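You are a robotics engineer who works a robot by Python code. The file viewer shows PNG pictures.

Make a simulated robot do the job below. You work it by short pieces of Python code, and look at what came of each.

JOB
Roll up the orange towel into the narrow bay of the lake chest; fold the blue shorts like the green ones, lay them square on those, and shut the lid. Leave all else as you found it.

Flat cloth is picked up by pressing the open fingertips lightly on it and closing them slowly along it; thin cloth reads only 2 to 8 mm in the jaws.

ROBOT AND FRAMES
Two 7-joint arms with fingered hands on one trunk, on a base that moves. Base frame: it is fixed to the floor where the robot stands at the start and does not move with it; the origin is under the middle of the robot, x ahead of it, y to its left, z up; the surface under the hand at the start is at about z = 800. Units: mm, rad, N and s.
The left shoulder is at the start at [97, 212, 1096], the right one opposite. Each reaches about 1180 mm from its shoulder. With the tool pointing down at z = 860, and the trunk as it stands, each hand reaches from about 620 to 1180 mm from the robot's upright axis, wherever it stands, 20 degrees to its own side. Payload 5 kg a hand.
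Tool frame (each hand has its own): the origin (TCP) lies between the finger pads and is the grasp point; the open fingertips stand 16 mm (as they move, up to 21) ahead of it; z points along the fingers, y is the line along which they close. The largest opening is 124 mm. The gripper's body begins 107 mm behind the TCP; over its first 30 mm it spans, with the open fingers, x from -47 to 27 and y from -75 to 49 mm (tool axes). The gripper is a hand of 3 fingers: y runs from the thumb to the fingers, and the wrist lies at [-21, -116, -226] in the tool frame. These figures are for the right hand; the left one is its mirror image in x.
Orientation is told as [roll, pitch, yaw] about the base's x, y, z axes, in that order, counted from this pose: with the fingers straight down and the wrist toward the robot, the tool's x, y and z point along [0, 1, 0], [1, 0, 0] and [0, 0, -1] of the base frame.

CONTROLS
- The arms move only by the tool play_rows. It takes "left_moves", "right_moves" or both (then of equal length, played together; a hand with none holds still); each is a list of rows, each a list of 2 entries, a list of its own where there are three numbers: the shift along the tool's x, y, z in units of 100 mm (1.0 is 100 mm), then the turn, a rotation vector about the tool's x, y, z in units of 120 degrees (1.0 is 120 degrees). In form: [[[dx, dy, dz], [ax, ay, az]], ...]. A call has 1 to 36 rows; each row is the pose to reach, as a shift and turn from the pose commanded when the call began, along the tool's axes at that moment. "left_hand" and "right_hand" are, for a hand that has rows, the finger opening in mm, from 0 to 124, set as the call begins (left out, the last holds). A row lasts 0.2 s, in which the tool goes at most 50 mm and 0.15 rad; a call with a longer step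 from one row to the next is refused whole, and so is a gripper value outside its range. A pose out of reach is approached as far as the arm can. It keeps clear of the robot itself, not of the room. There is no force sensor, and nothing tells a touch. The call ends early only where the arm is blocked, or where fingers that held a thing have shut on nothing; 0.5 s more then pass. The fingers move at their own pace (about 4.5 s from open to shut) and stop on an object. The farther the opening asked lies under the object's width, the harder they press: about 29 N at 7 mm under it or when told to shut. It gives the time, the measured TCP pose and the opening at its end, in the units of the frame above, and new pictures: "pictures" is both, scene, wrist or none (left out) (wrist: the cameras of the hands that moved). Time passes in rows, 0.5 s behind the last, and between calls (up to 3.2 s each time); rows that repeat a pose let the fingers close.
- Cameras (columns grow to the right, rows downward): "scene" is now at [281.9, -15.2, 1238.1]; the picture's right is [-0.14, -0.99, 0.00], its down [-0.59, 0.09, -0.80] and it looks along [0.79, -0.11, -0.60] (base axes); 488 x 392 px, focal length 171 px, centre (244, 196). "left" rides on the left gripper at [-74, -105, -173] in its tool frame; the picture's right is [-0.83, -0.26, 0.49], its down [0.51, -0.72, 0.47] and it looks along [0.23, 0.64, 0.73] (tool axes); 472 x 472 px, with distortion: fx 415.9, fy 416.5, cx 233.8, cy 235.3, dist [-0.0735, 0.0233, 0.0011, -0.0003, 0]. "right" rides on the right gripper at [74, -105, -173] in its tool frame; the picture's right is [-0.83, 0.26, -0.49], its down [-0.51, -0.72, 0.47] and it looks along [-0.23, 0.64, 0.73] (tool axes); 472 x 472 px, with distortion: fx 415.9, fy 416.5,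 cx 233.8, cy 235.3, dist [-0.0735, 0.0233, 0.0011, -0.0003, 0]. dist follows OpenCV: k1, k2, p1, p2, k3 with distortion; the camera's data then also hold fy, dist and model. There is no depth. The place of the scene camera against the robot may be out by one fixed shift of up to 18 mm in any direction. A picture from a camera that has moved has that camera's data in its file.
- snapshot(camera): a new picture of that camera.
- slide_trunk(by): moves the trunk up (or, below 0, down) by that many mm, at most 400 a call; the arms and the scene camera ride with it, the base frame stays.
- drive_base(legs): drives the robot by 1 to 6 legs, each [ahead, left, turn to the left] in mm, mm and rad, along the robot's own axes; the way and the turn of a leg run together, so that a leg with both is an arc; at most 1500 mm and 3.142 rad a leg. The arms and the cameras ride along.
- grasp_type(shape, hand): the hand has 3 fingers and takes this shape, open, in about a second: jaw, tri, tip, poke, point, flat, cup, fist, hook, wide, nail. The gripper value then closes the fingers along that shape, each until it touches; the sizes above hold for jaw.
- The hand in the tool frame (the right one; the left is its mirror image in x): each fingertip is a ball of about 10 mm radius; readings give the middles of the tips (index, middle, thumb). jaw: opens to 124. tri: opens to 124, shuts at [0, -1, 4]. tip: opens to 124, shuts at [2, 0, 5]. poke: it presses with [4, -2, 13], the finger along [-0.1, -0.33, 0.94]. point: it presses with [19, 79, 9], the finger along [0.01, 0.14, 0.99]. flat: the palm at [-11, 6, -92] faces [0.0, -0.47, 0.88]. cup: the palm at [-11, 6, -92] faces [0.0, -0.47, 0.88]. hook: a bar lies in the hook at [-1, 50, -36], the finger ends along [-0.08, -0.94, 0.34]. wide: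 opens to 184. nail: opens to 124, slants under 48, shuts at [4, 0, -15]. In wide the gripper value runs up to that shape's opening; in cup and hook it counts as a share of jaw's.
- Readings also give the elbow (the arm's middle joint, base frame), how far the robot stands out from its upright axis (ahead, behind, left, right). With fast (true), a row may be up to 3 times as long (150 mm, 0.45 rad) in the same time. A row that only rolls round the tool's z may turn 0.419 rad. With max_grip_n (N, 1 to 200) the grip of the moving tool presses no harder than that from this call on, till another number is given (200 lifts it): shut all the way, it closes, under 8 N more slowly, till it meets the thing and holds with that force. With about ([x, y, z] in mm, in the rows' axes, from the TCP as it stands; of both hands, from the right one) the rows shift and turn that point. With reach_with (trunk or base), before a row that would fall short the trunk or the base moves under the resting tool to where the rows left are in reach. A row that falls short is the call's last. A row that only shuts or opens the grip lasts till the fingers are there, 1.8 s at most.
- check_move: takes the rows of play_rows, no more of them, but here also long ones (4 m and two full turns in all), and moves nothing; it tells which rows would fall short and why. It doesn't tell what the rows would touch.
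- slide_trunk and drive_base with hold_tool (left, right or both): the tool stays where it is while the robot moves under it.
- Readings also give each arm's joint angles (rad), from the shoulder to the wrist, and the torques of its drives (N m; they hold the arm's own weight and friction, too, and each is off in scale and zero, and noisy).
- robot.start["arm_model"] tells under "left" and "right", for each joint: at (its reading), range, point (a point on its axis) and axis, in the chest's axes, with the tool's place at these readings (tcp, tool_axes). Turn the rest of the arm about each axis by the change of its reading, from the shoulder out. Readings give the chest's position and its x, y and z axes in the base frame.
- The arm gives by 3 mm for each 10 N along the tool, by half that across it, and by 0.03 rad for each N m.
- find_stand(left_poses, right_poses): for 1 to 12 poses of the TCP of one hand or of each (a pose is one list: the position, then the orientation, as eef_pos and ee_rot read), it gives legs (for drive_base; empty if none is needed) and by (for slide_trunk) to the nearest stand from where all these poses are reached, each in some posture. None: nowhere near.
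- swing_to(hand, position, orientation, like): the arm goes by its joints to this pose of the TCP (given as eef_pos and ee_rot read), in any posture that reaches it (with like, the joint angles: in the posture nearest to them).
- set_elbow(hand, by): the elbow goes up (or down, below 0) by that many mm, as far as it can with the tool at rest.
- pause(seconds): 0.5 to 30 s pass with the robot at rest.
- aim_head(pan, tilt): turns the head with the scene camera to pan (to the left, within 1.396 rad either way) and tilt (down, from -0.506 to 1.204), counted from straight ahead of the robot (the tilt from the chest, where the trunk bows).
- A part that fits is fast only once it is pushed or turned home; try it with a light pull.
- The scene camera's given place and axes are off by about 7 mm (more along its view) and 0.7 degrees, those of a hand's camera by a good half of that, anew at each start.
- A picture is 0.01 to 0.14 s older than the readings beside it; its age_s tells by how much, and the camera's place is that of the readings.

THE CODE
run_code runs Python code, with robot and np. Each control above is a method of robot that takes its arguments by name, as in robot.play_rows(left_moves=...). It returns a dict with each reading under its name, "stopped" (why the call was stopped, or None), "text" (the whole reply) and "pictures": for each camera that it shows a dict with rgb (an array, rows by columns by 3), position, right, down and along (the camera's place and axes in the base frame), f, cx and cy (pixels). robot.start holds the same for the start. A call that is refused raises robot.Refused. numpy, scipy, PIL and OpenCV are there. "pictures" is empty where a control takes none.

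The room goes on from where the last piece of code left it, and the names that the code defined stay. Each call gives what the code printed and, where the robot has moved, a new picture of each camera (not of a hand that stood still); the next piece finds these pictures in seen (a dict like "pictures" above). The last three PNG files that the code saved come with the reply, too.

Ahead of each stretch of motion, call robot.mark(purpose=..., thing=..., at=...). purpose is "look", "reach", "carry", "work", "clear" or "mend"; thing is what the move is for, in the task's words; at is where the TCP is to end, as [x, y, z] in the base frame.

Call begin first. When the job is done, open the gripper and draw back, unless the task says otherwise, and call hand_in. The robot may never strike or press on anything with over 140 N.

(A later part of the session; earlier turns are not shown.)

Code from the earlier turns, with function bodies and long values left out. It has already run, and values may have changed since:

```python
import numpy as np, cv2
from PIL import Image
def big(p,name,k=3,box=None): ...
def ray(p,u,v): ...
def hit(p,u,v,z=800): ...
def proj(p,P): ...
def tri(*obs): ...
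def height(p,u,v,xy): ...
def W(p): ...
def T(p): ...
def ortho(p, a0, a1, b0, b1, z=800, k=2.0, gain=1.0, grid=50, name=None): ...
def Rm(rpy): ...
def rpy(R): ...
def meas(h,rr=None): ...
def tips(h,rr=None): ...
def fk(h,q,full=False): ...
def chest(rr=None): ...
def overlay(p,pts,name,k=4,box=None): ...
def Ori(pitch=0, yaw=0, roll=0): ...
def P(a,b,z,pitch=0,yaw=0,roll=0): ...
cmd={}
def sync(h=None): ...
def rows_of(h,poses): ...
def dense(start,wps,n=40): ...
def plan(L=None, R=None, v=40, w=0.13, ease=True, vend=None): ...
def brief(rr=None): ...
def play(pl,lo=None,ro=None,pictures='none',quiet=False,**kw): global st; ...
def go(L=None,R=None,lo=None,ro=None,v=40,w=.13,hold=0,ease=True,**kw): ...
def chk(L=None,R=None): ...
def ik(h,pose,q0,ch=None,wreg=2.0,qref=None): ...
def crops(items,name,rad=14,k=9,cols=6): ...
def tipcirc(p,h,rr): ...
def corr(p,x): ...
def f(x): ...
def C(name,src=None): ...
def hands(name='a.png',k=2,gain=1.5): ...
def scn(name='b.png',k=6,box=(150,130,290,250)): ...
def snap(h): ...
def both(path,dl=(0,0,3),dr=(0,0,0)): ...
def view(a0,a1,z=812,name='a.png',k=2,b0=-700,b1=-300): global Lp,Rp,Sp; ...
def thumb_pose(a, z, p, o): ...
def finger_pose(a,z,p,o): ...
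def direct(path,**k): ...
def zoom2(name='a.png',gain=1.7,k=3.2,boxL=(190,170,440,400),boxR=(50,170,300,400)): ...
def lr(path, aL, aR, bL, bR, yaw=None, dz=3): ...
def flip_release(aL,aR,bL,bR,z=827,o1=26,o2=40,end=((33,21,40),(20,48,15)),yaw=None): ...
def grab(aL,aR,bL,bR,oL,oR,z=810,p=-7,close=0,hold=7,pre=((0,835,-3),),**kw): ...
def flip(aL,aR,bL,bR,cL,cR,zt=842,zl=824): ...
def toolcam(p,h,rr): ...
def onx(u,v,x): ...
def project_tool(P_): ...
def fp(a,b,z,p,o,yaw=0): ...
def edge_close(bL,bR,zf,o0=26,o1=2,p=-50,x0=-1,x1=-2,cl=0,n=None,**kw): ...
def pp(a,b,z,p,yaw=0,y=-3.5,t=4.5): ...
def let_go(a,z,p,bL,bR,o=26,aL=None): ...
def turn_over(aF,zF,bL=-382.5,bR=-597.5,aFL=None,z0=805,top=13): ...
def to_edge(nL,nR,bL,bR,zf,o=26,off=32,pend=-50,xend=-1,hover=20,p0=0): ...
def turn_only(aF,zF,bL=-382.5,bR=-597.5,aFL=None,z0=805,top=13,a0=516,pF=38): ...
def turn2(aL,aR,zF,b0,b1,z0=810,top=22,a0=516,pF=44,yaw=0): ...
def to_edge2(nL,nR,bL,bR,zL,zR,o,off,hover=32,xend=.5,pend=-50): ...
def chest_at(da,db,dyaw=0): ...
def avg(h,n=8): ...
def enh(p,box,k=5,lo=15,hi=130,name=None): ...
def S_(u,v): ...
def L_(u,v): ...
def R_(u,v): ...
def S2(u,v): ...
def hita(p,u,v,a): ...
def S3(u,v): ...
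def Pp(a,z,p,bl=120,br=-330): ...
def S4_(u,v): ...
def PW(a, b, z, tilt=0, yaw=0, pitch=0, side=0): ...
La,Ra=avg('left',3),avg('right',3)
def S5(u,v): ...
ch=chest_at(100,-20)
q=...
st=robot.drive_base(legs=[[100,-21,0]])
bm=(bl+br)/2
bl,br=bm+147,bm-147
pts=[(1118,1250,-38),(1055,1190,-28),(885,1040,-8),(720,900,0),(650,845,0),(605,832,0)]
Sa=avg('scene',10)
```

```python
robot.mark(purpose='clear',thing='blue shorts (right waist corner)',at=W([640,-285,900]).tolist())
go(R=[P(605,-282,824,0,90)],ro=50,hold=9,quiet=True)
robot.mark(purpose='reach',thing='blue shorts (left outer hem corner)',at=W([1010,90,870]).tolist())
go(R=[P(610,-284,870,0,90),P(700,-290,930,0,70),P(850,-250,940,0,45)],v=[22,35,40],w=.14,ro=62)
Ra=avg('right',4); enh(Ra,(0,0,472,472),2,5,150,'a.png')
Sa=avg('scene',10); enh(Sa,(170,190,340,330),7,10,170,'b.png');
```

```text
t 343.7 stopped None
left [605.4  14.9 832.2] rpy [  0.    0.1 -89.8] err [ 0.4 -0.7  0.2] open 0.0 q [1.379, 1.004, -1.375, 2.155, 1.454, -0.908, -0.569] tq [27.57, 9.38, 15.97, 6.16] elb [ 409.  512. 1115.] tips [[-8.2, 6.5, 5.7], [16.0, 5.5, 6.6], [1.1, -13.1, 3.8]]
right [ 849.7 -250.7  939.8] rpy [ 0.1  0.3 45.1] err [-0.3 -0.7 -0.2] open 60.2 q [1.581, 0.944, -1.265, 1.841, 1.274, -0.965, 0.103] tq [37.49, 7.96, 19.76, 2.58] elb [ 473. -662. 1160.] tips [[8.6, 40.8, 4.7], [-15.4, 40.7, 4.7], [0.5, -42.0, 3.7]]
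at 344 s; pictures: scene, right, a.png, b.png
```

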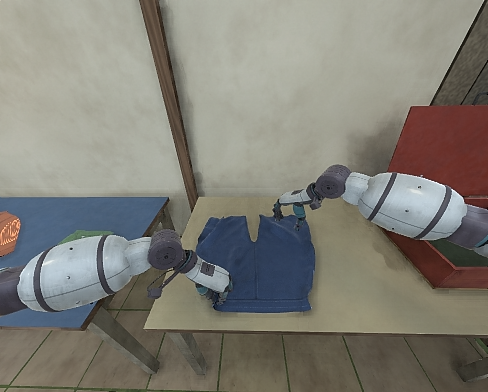

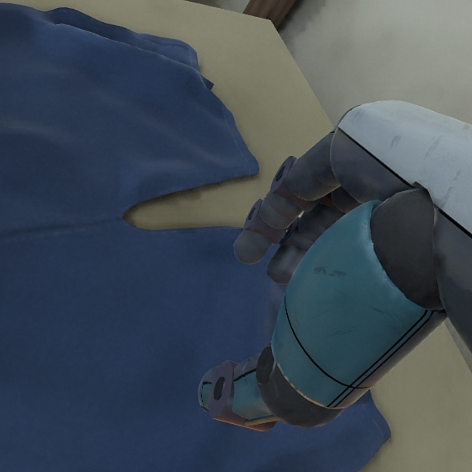

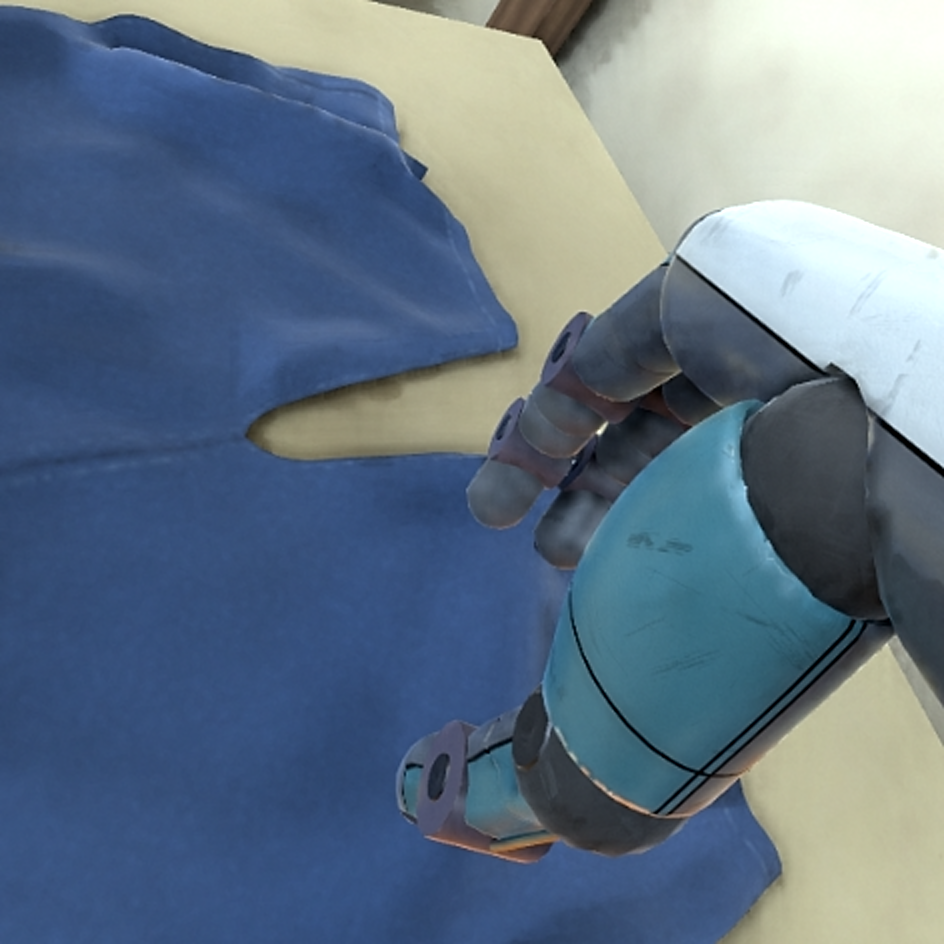

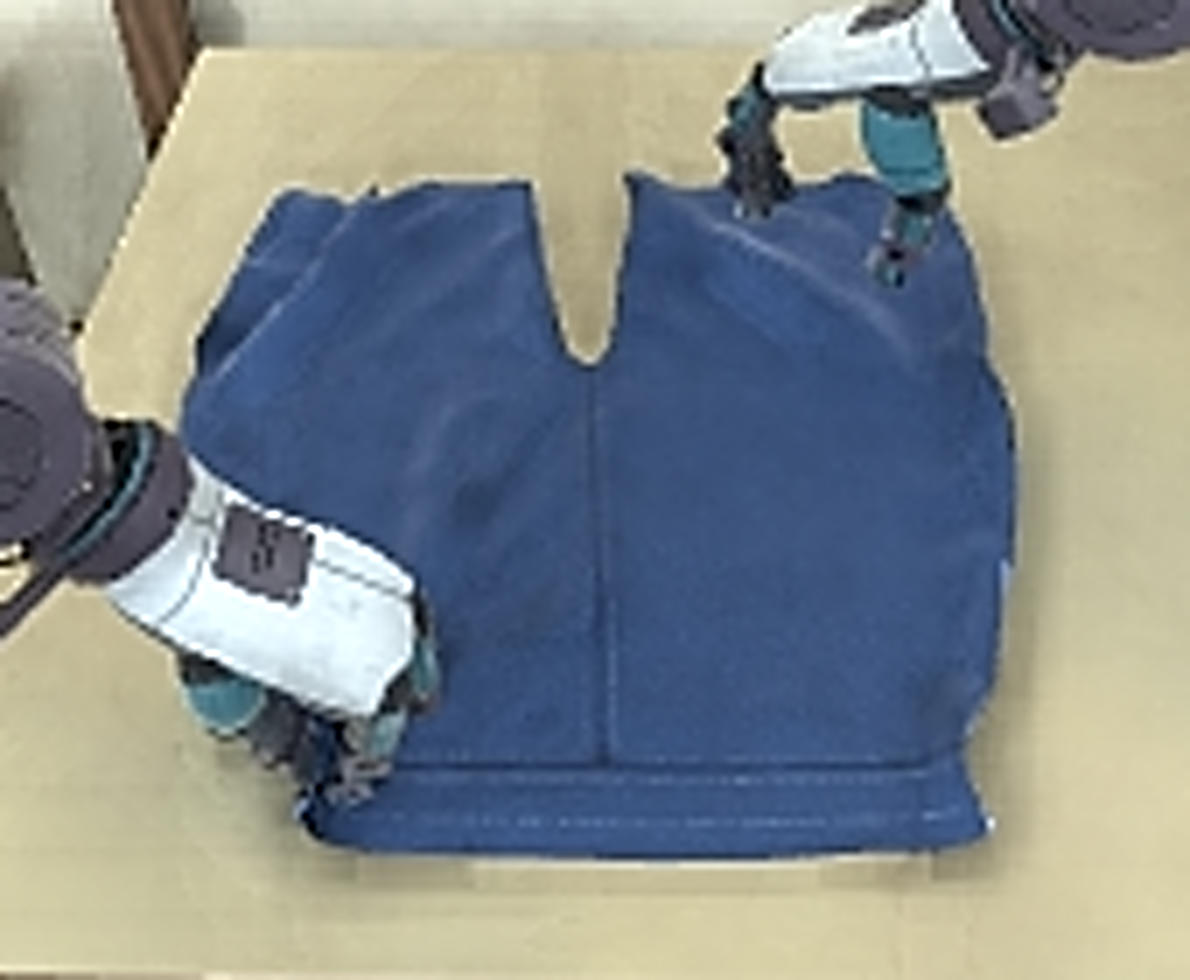

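```python
go(R=[P(960,-80,930,-3,55),P(1030,70,900,-6,62)],v=40)
Ra=avg('right',6); enh(Ra,(0,0,472,472),2,5,140,'a.png')
ortho(Ra,820,1100,-100,200,z=808,k=3.5,gain=2,name='b.png');
```

```text
t 346.7 stopped None
left [605.8  15.3 831.9] rpy [ -0.1   0.  -89.8] err [ 0.8 -0.3 -0.1] open 0.0 q [1.379, 1.004, -1.375, 2.154, 1.454, -0.906, -0.569] tq [28.27, 9.28, 16.08, 6.51] elb [ 409.  512. 1115.] tips [[-8.2, 6.5, 5.7], [16.0, 5.5, 6.6], [1.1, -13.1, 3.8]]
right [1030.2   69.8  899.3] rpy [ 0.1 -6.  62.1] err [ 0.2 -0.2 -0.7] open 60.2 q [1.653, 0.162, -1.26, 0.941, 1.463, -0.873, -0.454] tq [54.2, -1.4, 14.32, 5.3] elb [ 636. -337. 1126.] tips [[8.6, 40.8, 4.7], [-15.4, 40.7, 4.7], [0.5, -42.0, 3.7]]
at 347 s; pictures: scene, right, a.png, b.png
```

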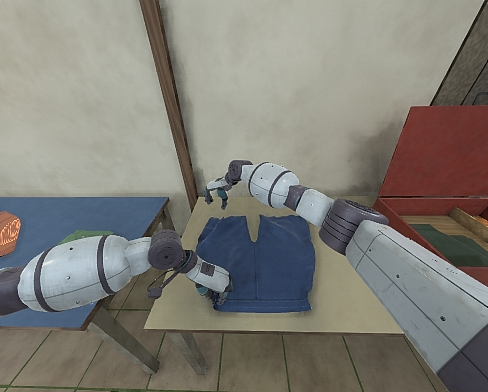

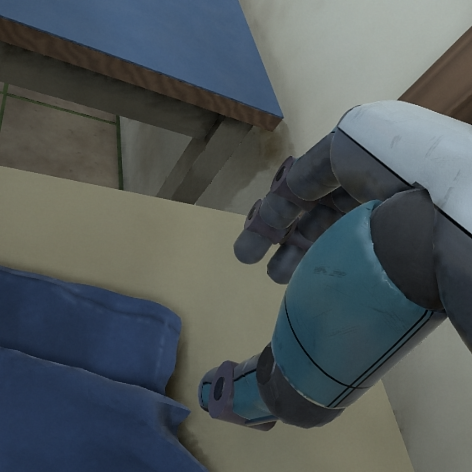

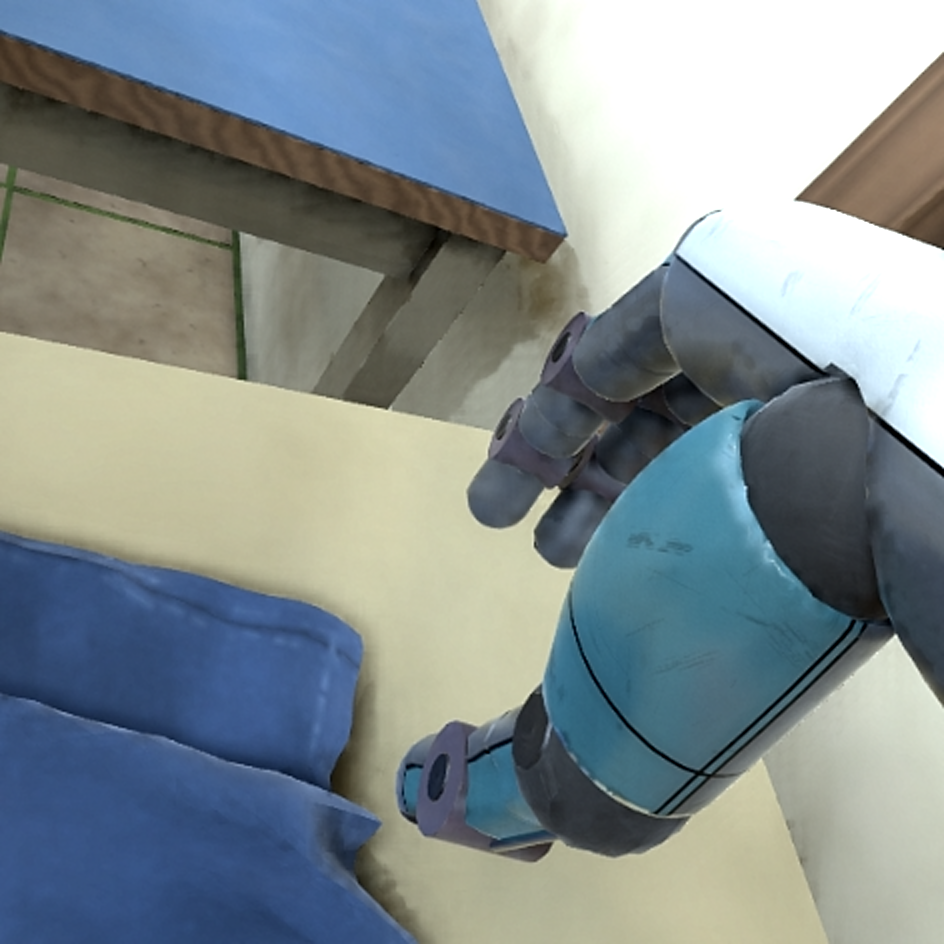

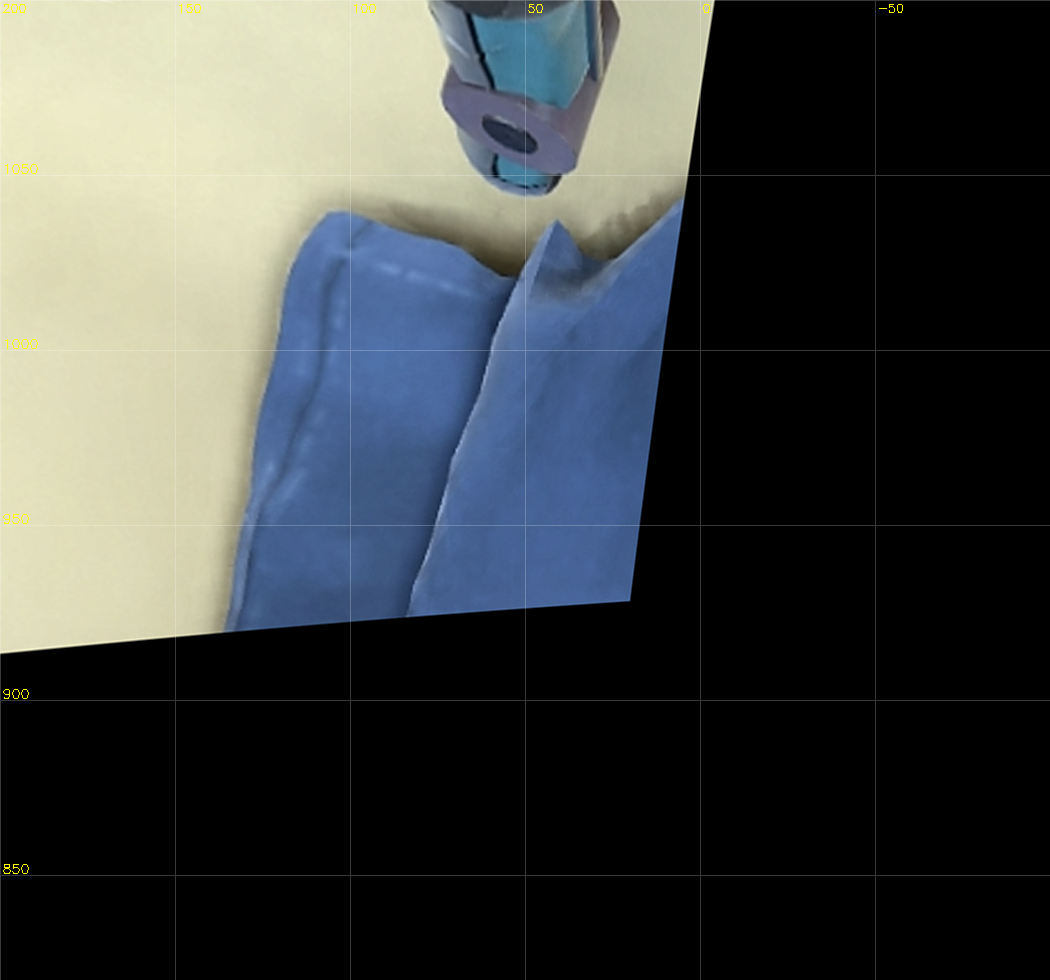

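```python
robot.mark(purpose='reach',thing='blue shorts (left outer hem corner)',at=W([1003,103,808]).tolist())
go(R=[P(1006,102,845,2,75)],ro=50,v=20,quiet=True)
go(R=[P(1003,103,808.5,2.5,75)],v=11,hold=1)
R0=snap('right')
enh(R0,(0,100,372,472),2.5,5,140,'a.png');
```

```text
t 349.7 stopped None
left [605.1  15.1 832.3] rpy [  0.    0.1 -89.8] err [ 0.1 -0.6  0.3] open 0.0 q [1.379, 1.005, -1.375, 2.155, 1.454, -0.908, -0.569] tq [27.62, 8.78, 15.85, 5.82] elb [ 409.  512. 1114.] tips [[-8.2, 6.5, 5.7], [16.0, 5.5, 6.6], [1.1, -13.1, 3.8]]
right [1003.5  102.6  809.7] rpy [ 0.   2.2 75.2] err [ 0.5 -0.4  1.2] open 50.8 q [1.637, -0.031, -1.319, 0.621, 1.592, -0.976, -0.826] tq [50.25, -3.58, 9.28, 4.72] elb [ 631. -243. 1116.] tips [[8.0, 34.5, 5.1], [-16.3, 35.5, 5.2], [0.4, -36.3, 3.5]]
at 350 s; pictures: scene, right, a.png
```

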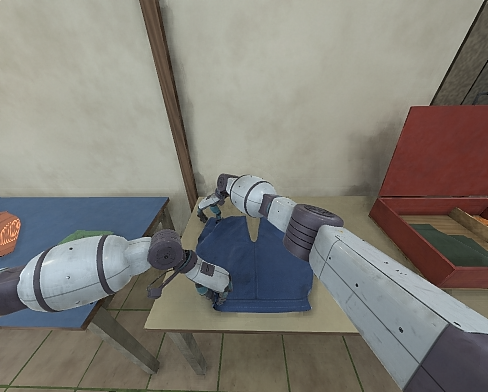

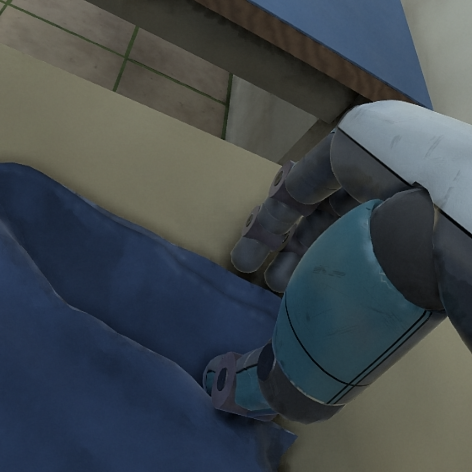

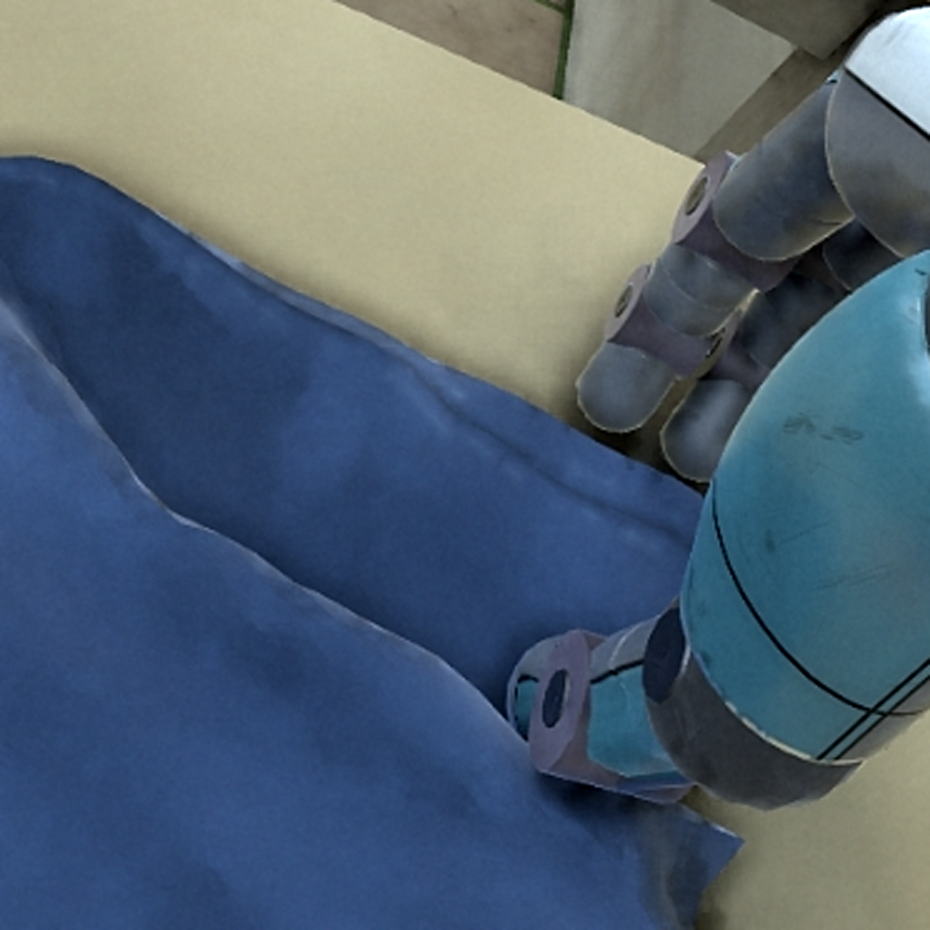

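```python
go(R=[P(1003,103,807.5,2.5,75)],ro=0,hold=11)
R1=snap('right')
robot.mark(purpose='work',thing='blue shorts (pull the pleat out)',at=W([1005,132,865]).tolist())
go(R=[P(1004,115,835,0,75),P(1005,132,865,-2,75)],v=14)
Ra=avg('right',3)
Image.fromarray(np.hstack([enh(p,(0,100,372,472),2.5,5,140) for p in (R1,Ra)])).save('a.png')
Sa=avg('scene',8); enh(Sa,(170,190,340,330),7,10,170,'b.png');
```

```text
t 352.5 stopped None
left [605.1  15.1 832.3] rpy [  0.    0.1 -89.8] err [ 0.1 -0.6  0.3] open 0.0 q [1.381, 1.005, -1.374, 2.155, 1.456, -0.908, -0.569] tq [28.01, 9.5, 15.73, 6.49] elb [ 409.  512. 1114.] tips [[-8.2, 6.5, 5.7], [16.0, 5.5, 6.6], [1.1, -13.1, 3.8]]
right [1002.7  102.4  809.6] rpy [-0.   2.5 75.2] err [-0.3 -0.6  2.1] open 0.0 q [1.637, -0.031, -1.323, 0.623, 1.588, -0.977, -0.82] tq [49.32, -3.42, 9.1, 4.28] elb [ 631. -243. 1116.] tips [[8.1, 5.4, 4.8], [-15.9, 3.6, 6.5], [0.3, -13.5, 3.7]]
t 354.1 stopped None
left [605.6  15.  832.3] rpy [  0.    0.1 -89.8] err [ 0.6 -0.6  0.3] open 0.0 q [1.379, 1.005, -1.375, 2.155, 1.454, -0.908, -0.569] tq [27.81, 8.5, 15.61, 6.32] elb [ 409.  512. 1115.] tips [[-8.2, 6.5, 5.7], [16.0, 5.5, 6.6], [1.1, -13.1, 3.8]]
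right [1004.6  131.8  864.3] rpy [ 0.2 -1.7 75.2] err [-0.4 -0.2 -0.7] open 0.0 q [1.676, -0.017, -1.309, 0.696, 1.621, -0.965, -0.77] tq [53.61, -3.85, 12.0, 4.03] elb [ 637. -250. 1134.] tips [[8.1, 5.4, 4.8], [-10.9, 4.7, 6.1], [1.1, -14.0, 5.6]]
at 354 s; pictures: scene, right, a.png, b.png
```

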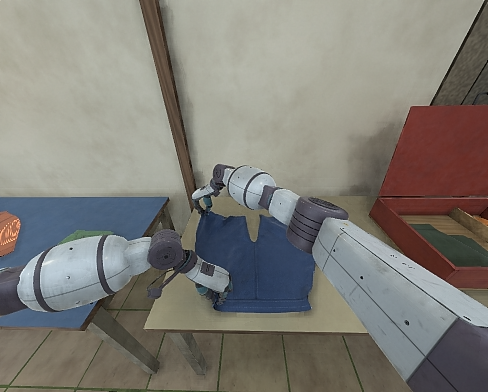

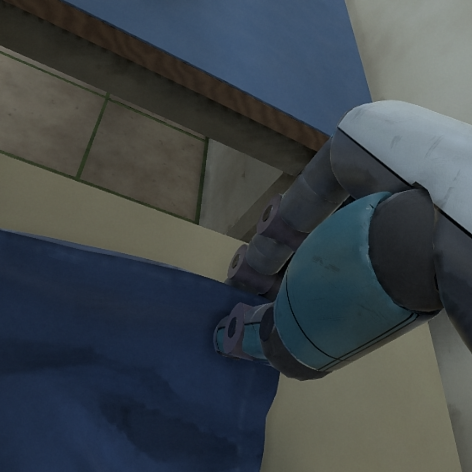

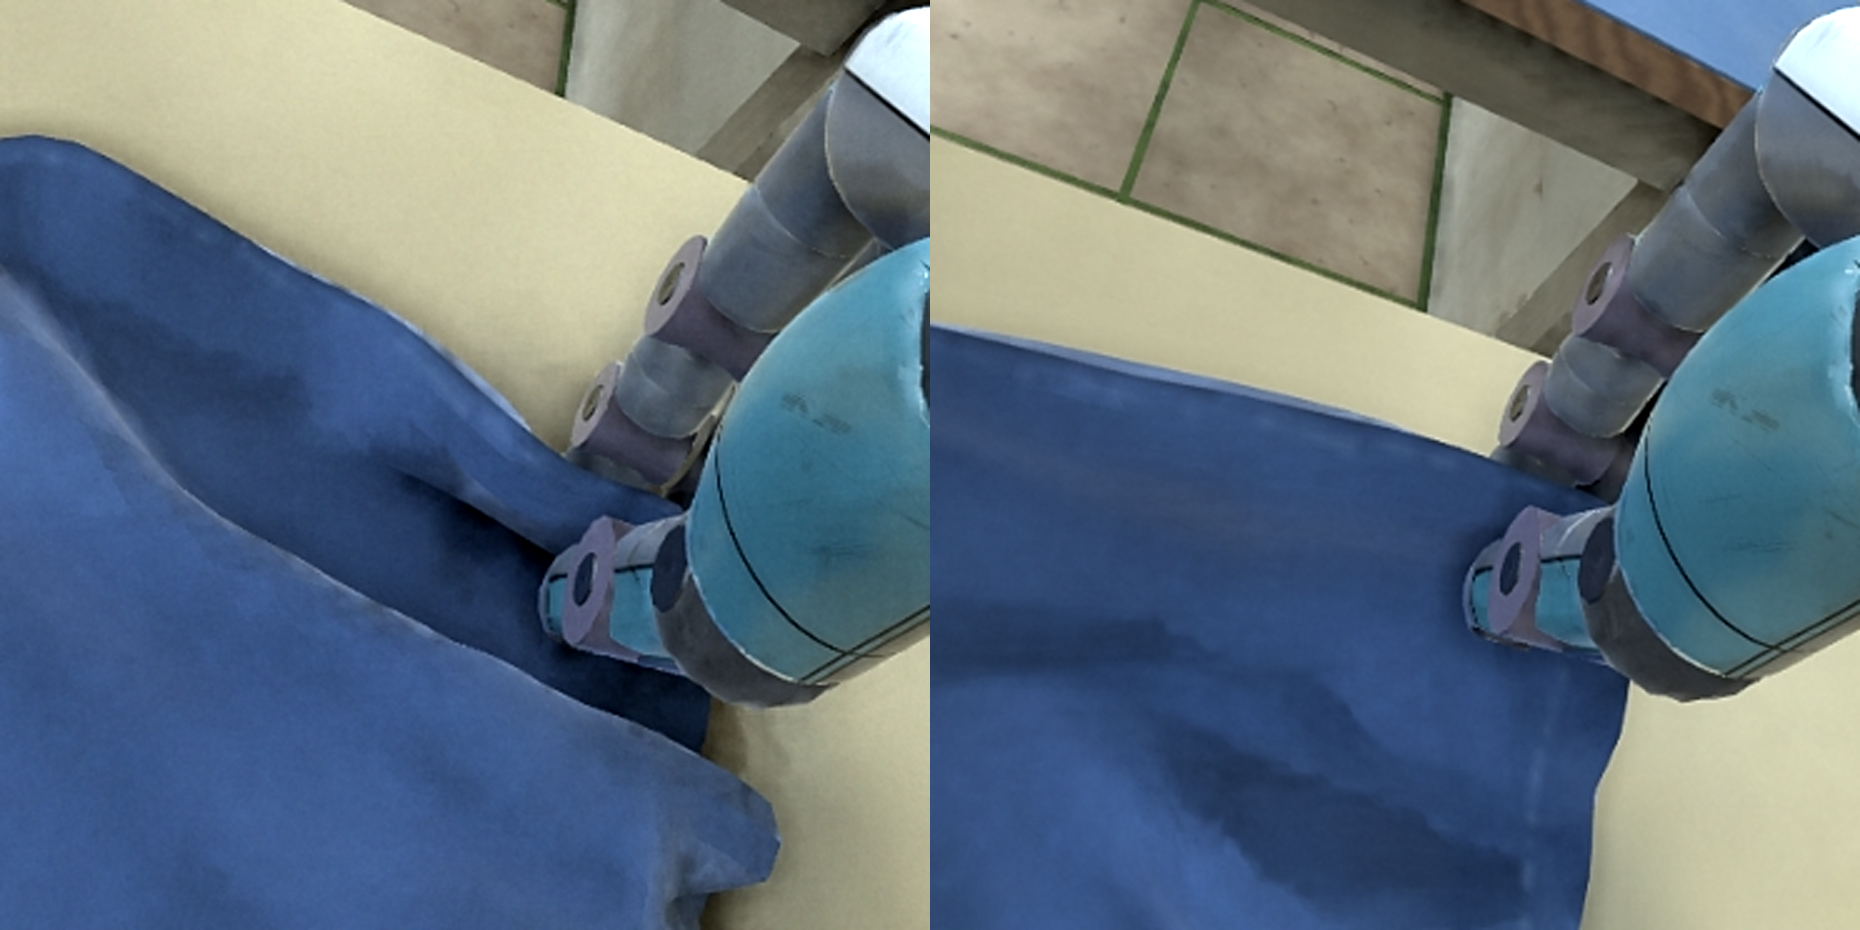

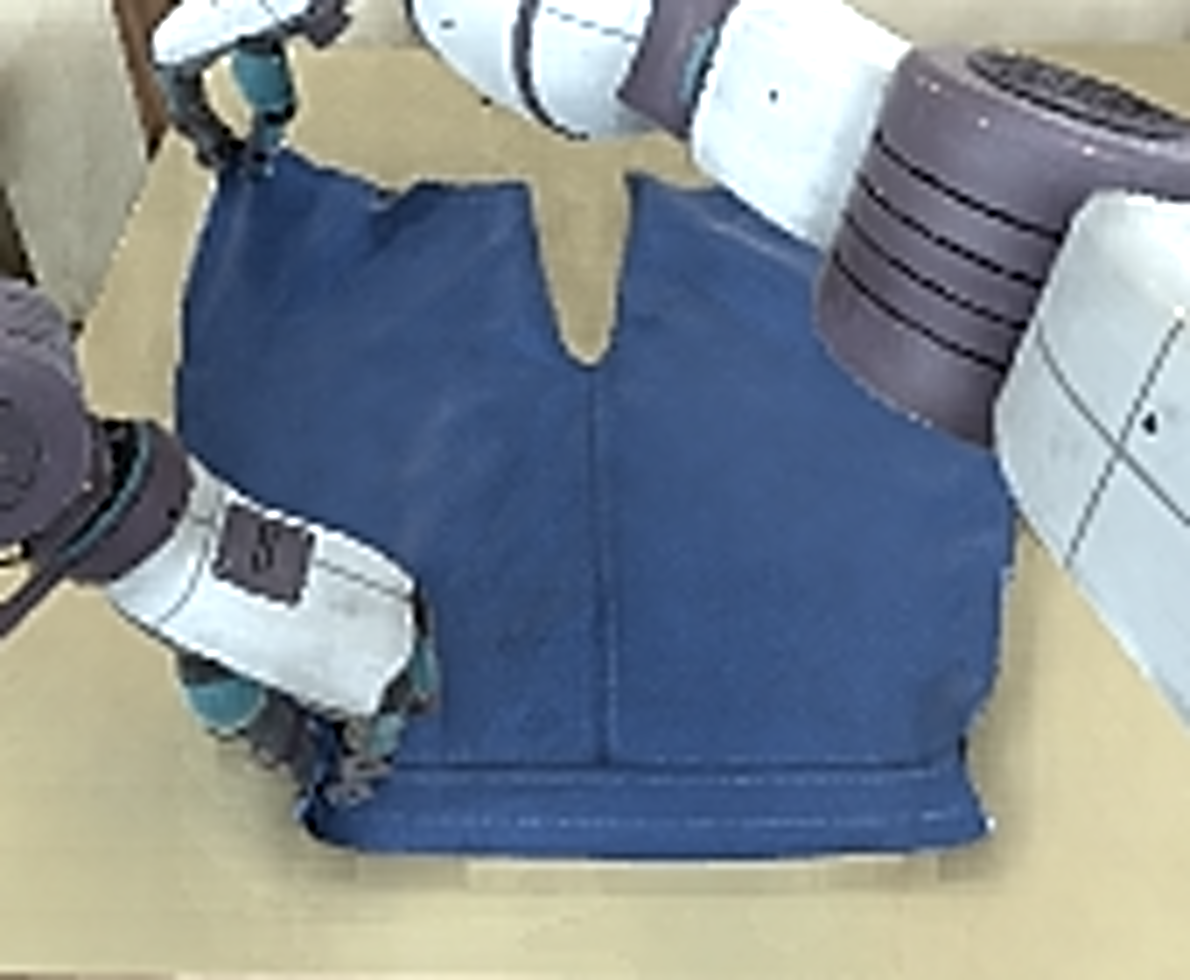

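```python
Lw=[];Rw=[]
for ph in (30,50,70,90,110,130,150,163):
    f=max(0,(ph-70)/93); c,s=np.cos(np.radians(ph)),np.sin(np.radians(ph))
    rl=143-5*s; rr_=252-8*s
    Lw.append(P(605,-130+rl*c,812+rl*s,32*f,-90))
    Rw.append(P(1005+7*ph/163,-116+rr_*c,808+rr_*s,-2-30*f,75))
r=chk(Lw,Rw)
```

```text
every row is in reach
left fingertips at the last pose, as now bent (base frame): [[560.0, -340.0, 845.0], [584.0, -342.0, 845.0], [571.0, -325.0, 857.0]]
right fingertips at the last pose, as now bent (base frame): [[956.0, -466.0, 880.0], [973.0, -475.0, 878.0], [956.0, -485.0, 869.0]]
at 354 s; pictures: scene
```

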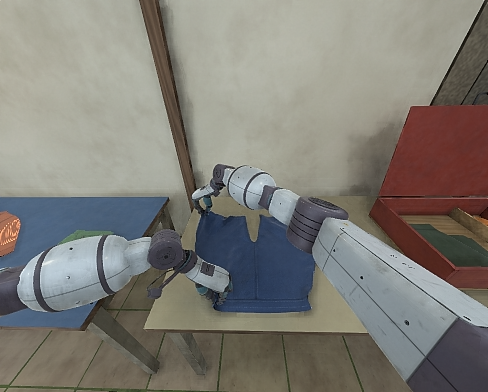

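```python
robot.mark(purpose='work',thing='blue shorts (fold leg on leg)',at=Rw[-1][0].tolist())
go(L=Lw,R=Rw,v=30,hold=1)
La,Ra=avg('left',3),avg('right',3)
Image.fromarray(np.hstack([enh(La,(0,0,472,472),2,5,150),enh(Ra,(0,0,472,472),2,5,150)])).save('a.png')
Sa=avg('scene',8); enh(Sa,(200,170,370,330),7,10,170,'b.png');
```

```text
t 359.7 stopped None
left [ 605.9 -265.3  853.3] rpy [  0.1  31.9 -89.7] err [ 0.9  0.1 -0.1] open 0.0 q [1.679, 0.129, -1.618, 1.787, 1.239, -1.464, 0.091] tq [38.1, -6.11, 18.24, 4.5] elb [ 631.  157. 1125.] tips [[-8.1, 6.2, 5.5], [16.4, 5.2, 6.6], [1.1, -13.1, 3.8]]
right [1011.5 -354.6  880. ] rpy [  0.2 -32.   75.1] err [-0.5  0.2 -1. ] open 0.0 q [1.414, 0.613, -0.833, 0.761, 2.203, -1.283, -1.56] tq [48.66, 11.89, 12.09, 7.24] elb [ 538. -547. 1072.] tips [[8.1, 5.4, 4.8], [-16.5, -0.7, 3.0], [1.6, -11.9, 3.5]]
at 360 s; pictures: scene, right, left, a.png, b.png
```

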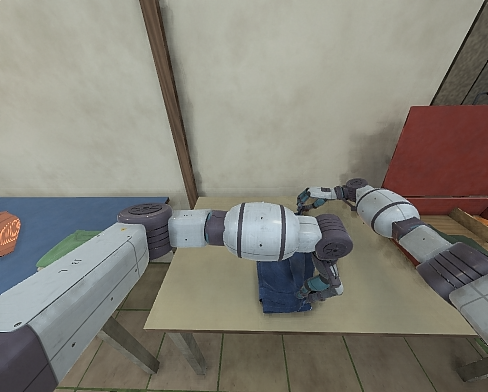

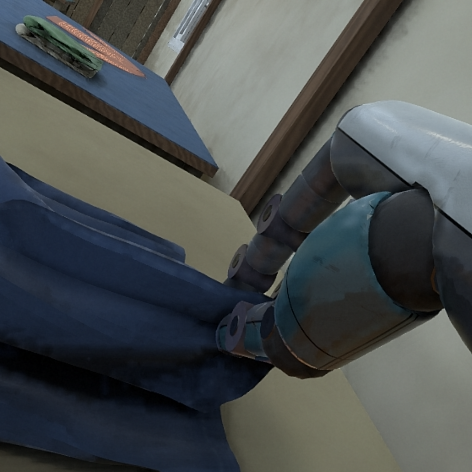

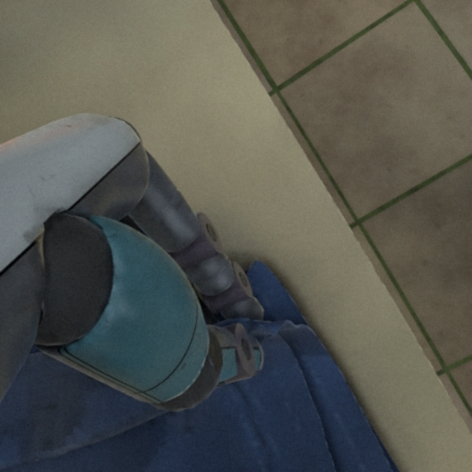

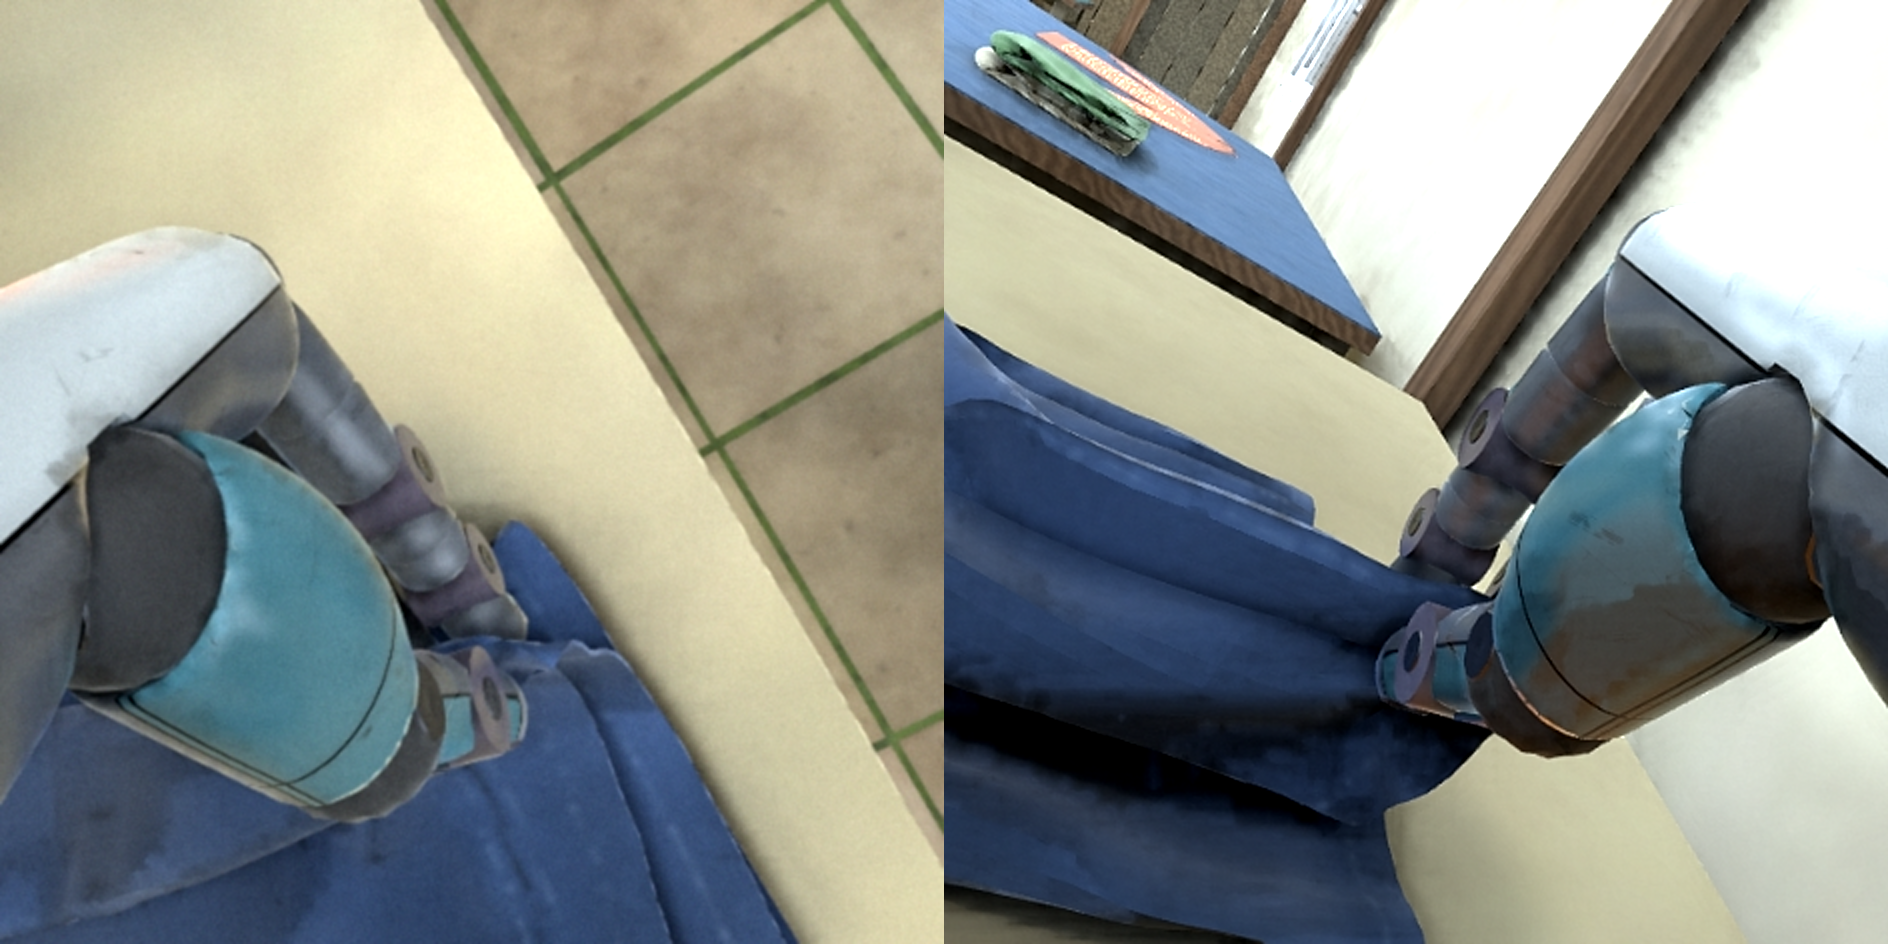

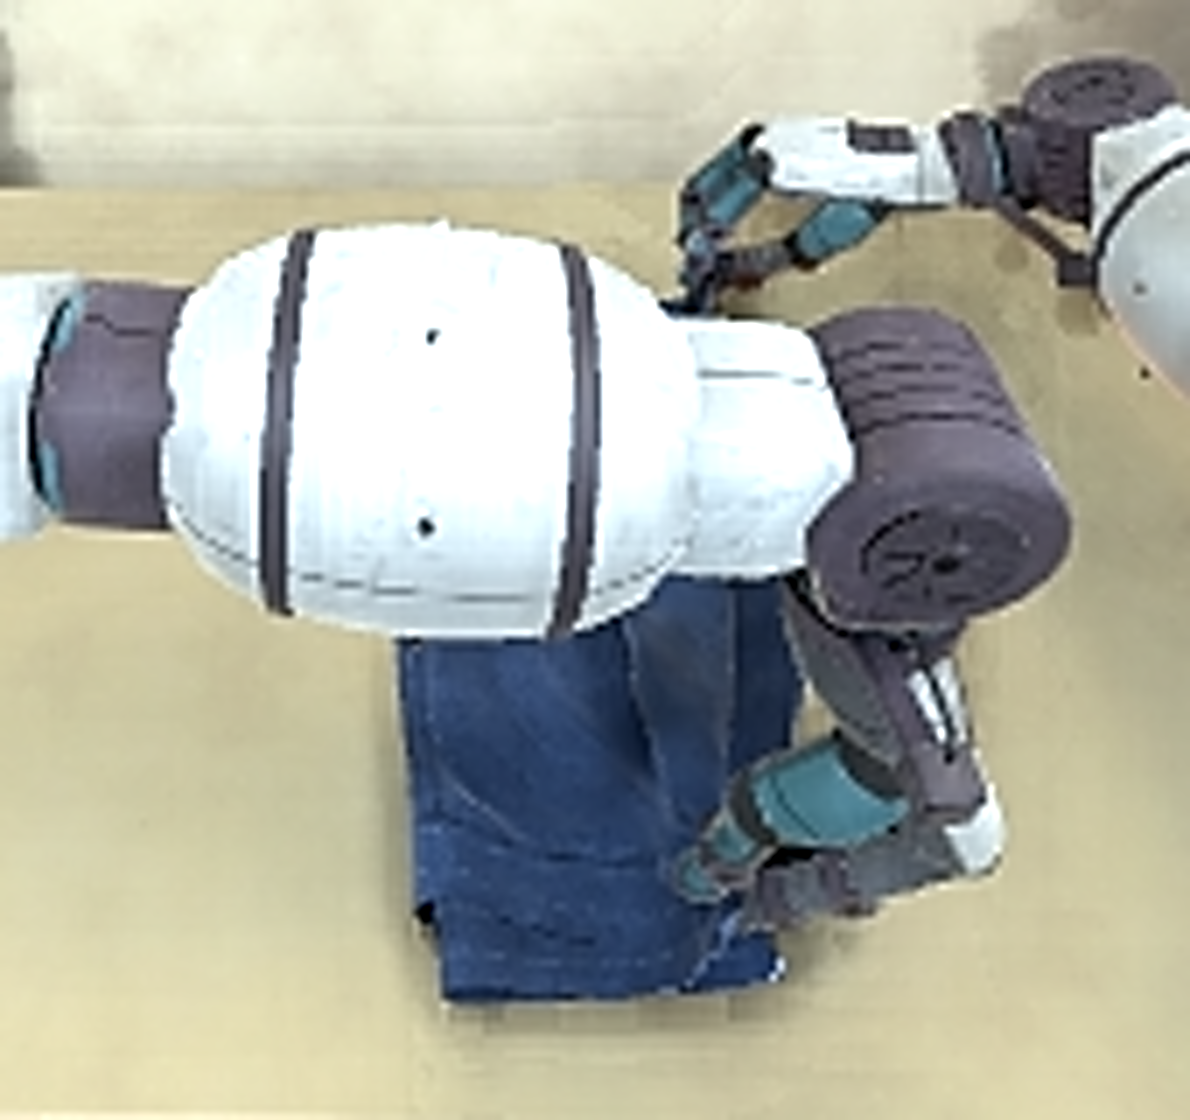

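```python
a=ortho(La,540,780,-380,-140,z=808,k=3.5,gain=2,grid=20)
b=ortho(Sa,540,780,-380,-80,z=812,k=3.5,gain=1.4,grid=20)
Image.fromarray(np.hstack([a,b])).save('a.png')
ortho(Ra,820,1120,-420,-60,z=810,k=3,gain=2.6,grid=50,name='b.png')
for h in ('left','right'): print(h,[T(x).round().tolist() for x in tips(h)])
```

```text
left [[598.0, -268.0, 845.0], [622.0, -266.0, 845.0], [607.0, -252.0, 857.0]]
right [[1006.0, -346.0, 879.0], [1028.0, -358.0, 877.0], [1008.0, -362.0, 871.0]]
at 360 s; pictures: a.png, b.png
```

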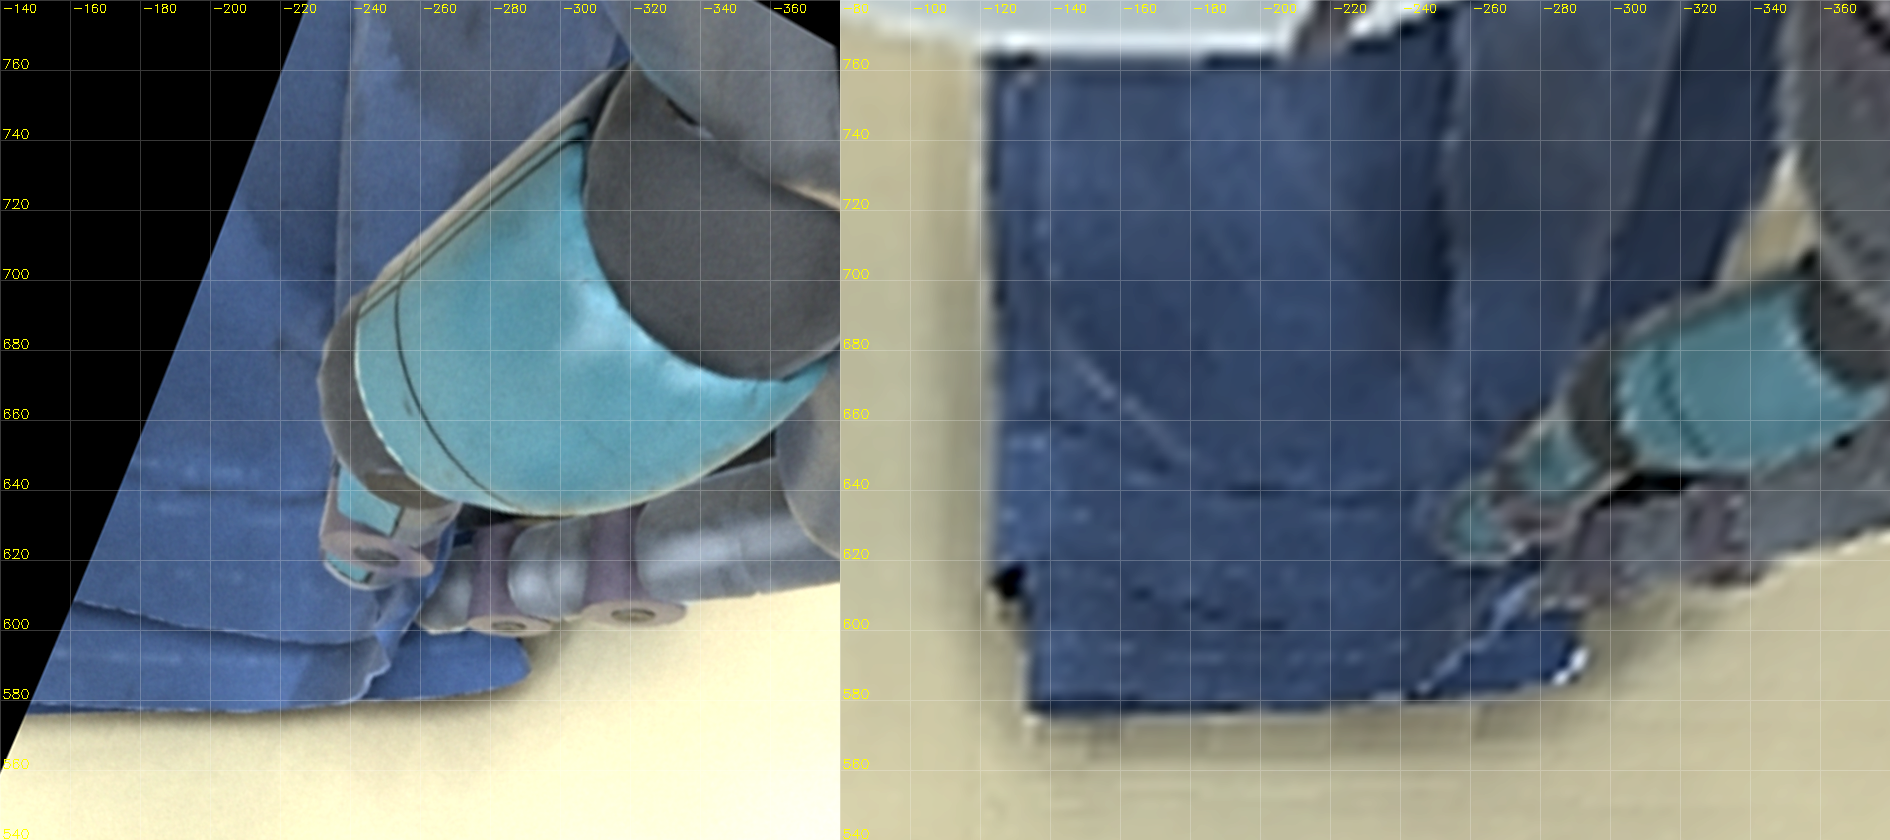

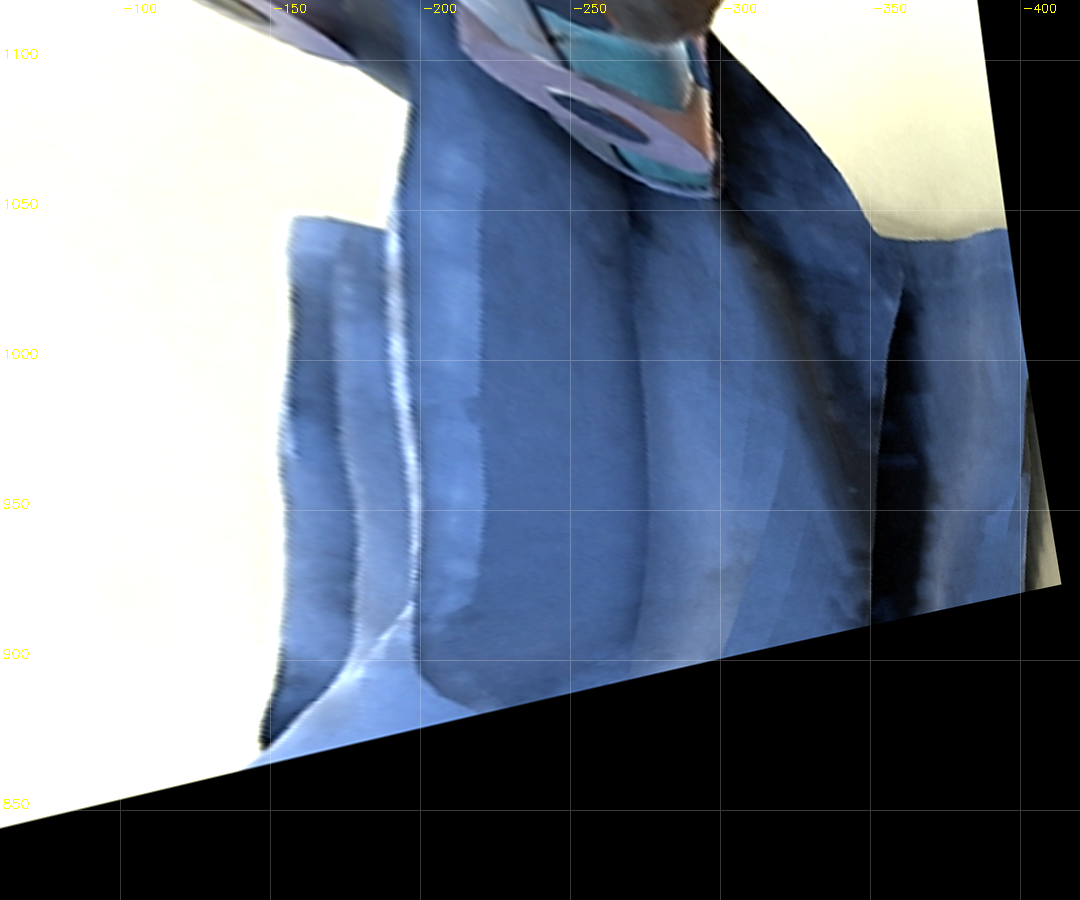

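```python
go(L=[P(604,-282,836,42,-98)],R=[P(1012,-386,838,-38,78)],v=10,w=.06,hold=1)
L0=snap('left')
robot.mark(purpose='clear',thing='blue shorts (waist corner)',at=W([620,-300,900]).tolist())
go(L=[P(604,-283,837,42,-98)],lo=26,hold=5,quiet=True)
go(L=[P(604,-305,852,38,-96),P(610,-310,905,22,-90)],v=18)
La,Ra=avg('left',3),avg('right',3)
Image.fromarray(np.hstack([enh(L0,(0,0,472,472),1.4,5,150),enh(La,(0,0,472,472),1.4,5,150),enh(Ra,(0,0,472,472),1.4,5,150)])).save('a.png')
Sa=avg('scene',8); enh(Sa,(200,170,370,330),7,10,170,'b.png');
```

```text
t 363.6 stopped None
left [ 605.1 -282.3  836.2] rpy [ -0.1  41.9 -98.1] err [ 1.1 -0.3  0.2] open 0.0 q [1.7, -0.009, -1.695, 1.656, 1.269, -1.566, -0.028] tq [37.21, -7.66, 17.82, 3.05] elb [ 633.   90. 1132.] tips [[-8.1, 6.2, 5.5], [16.4, 5.2, 6.6], [-0.4, -13.3, 4.7]]
right [1009.9 -386.   838.7] rpy [  0.2 -37.8  78. ] err [-2.1 -0.   0.7] open 0.0 q [1.499, 0.37, -0.058, 0.202, 1.508, -1.637, -1.857] tq [50.45, 8.08, 2.69, 11.87] elb [ 594. -464. 1094.] tips [[8.1, 5.4, 4.8], [-16.5, -0.7, 3.0], [1.6, -11.9, 3.5]]
t 366.5 stopped None
left [ 611.3 -310.   905.1] rpy [ -0.   22.  -89.9] err [ 1.3 -0.   0.1] open 27.0 q [1.686, 0.126, -1.517, 1.808, 1.258, -1.393, 0.082] tq [38.52, -6.81, 18.44, 4.15] elb [ 633.  155. 1131.] tips [[-8.1, 22.5, 5.3], [16.5, 22.7, 4.7], [-0.4, -23.9, 2.8]]
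right [1009.7 -385.6  838.3] rpy [  0.2 -37.8  77.9] err [-2.3  0.4  0.3] open 0.0 q [1.504, 0.368, -0.049, 0.19, 1.497, -1.637, -1.864] tq [51.53, 8.45, 2.06, 11.89] elb [ 595. -464. 1096.] tips [[8.1, 5.4, 4.8], [-16.5, -0.7, 3.0], [1.6, -11.9, 3.5]]
at 366 s; pictures: scene, right, left, a.png, b.png
```

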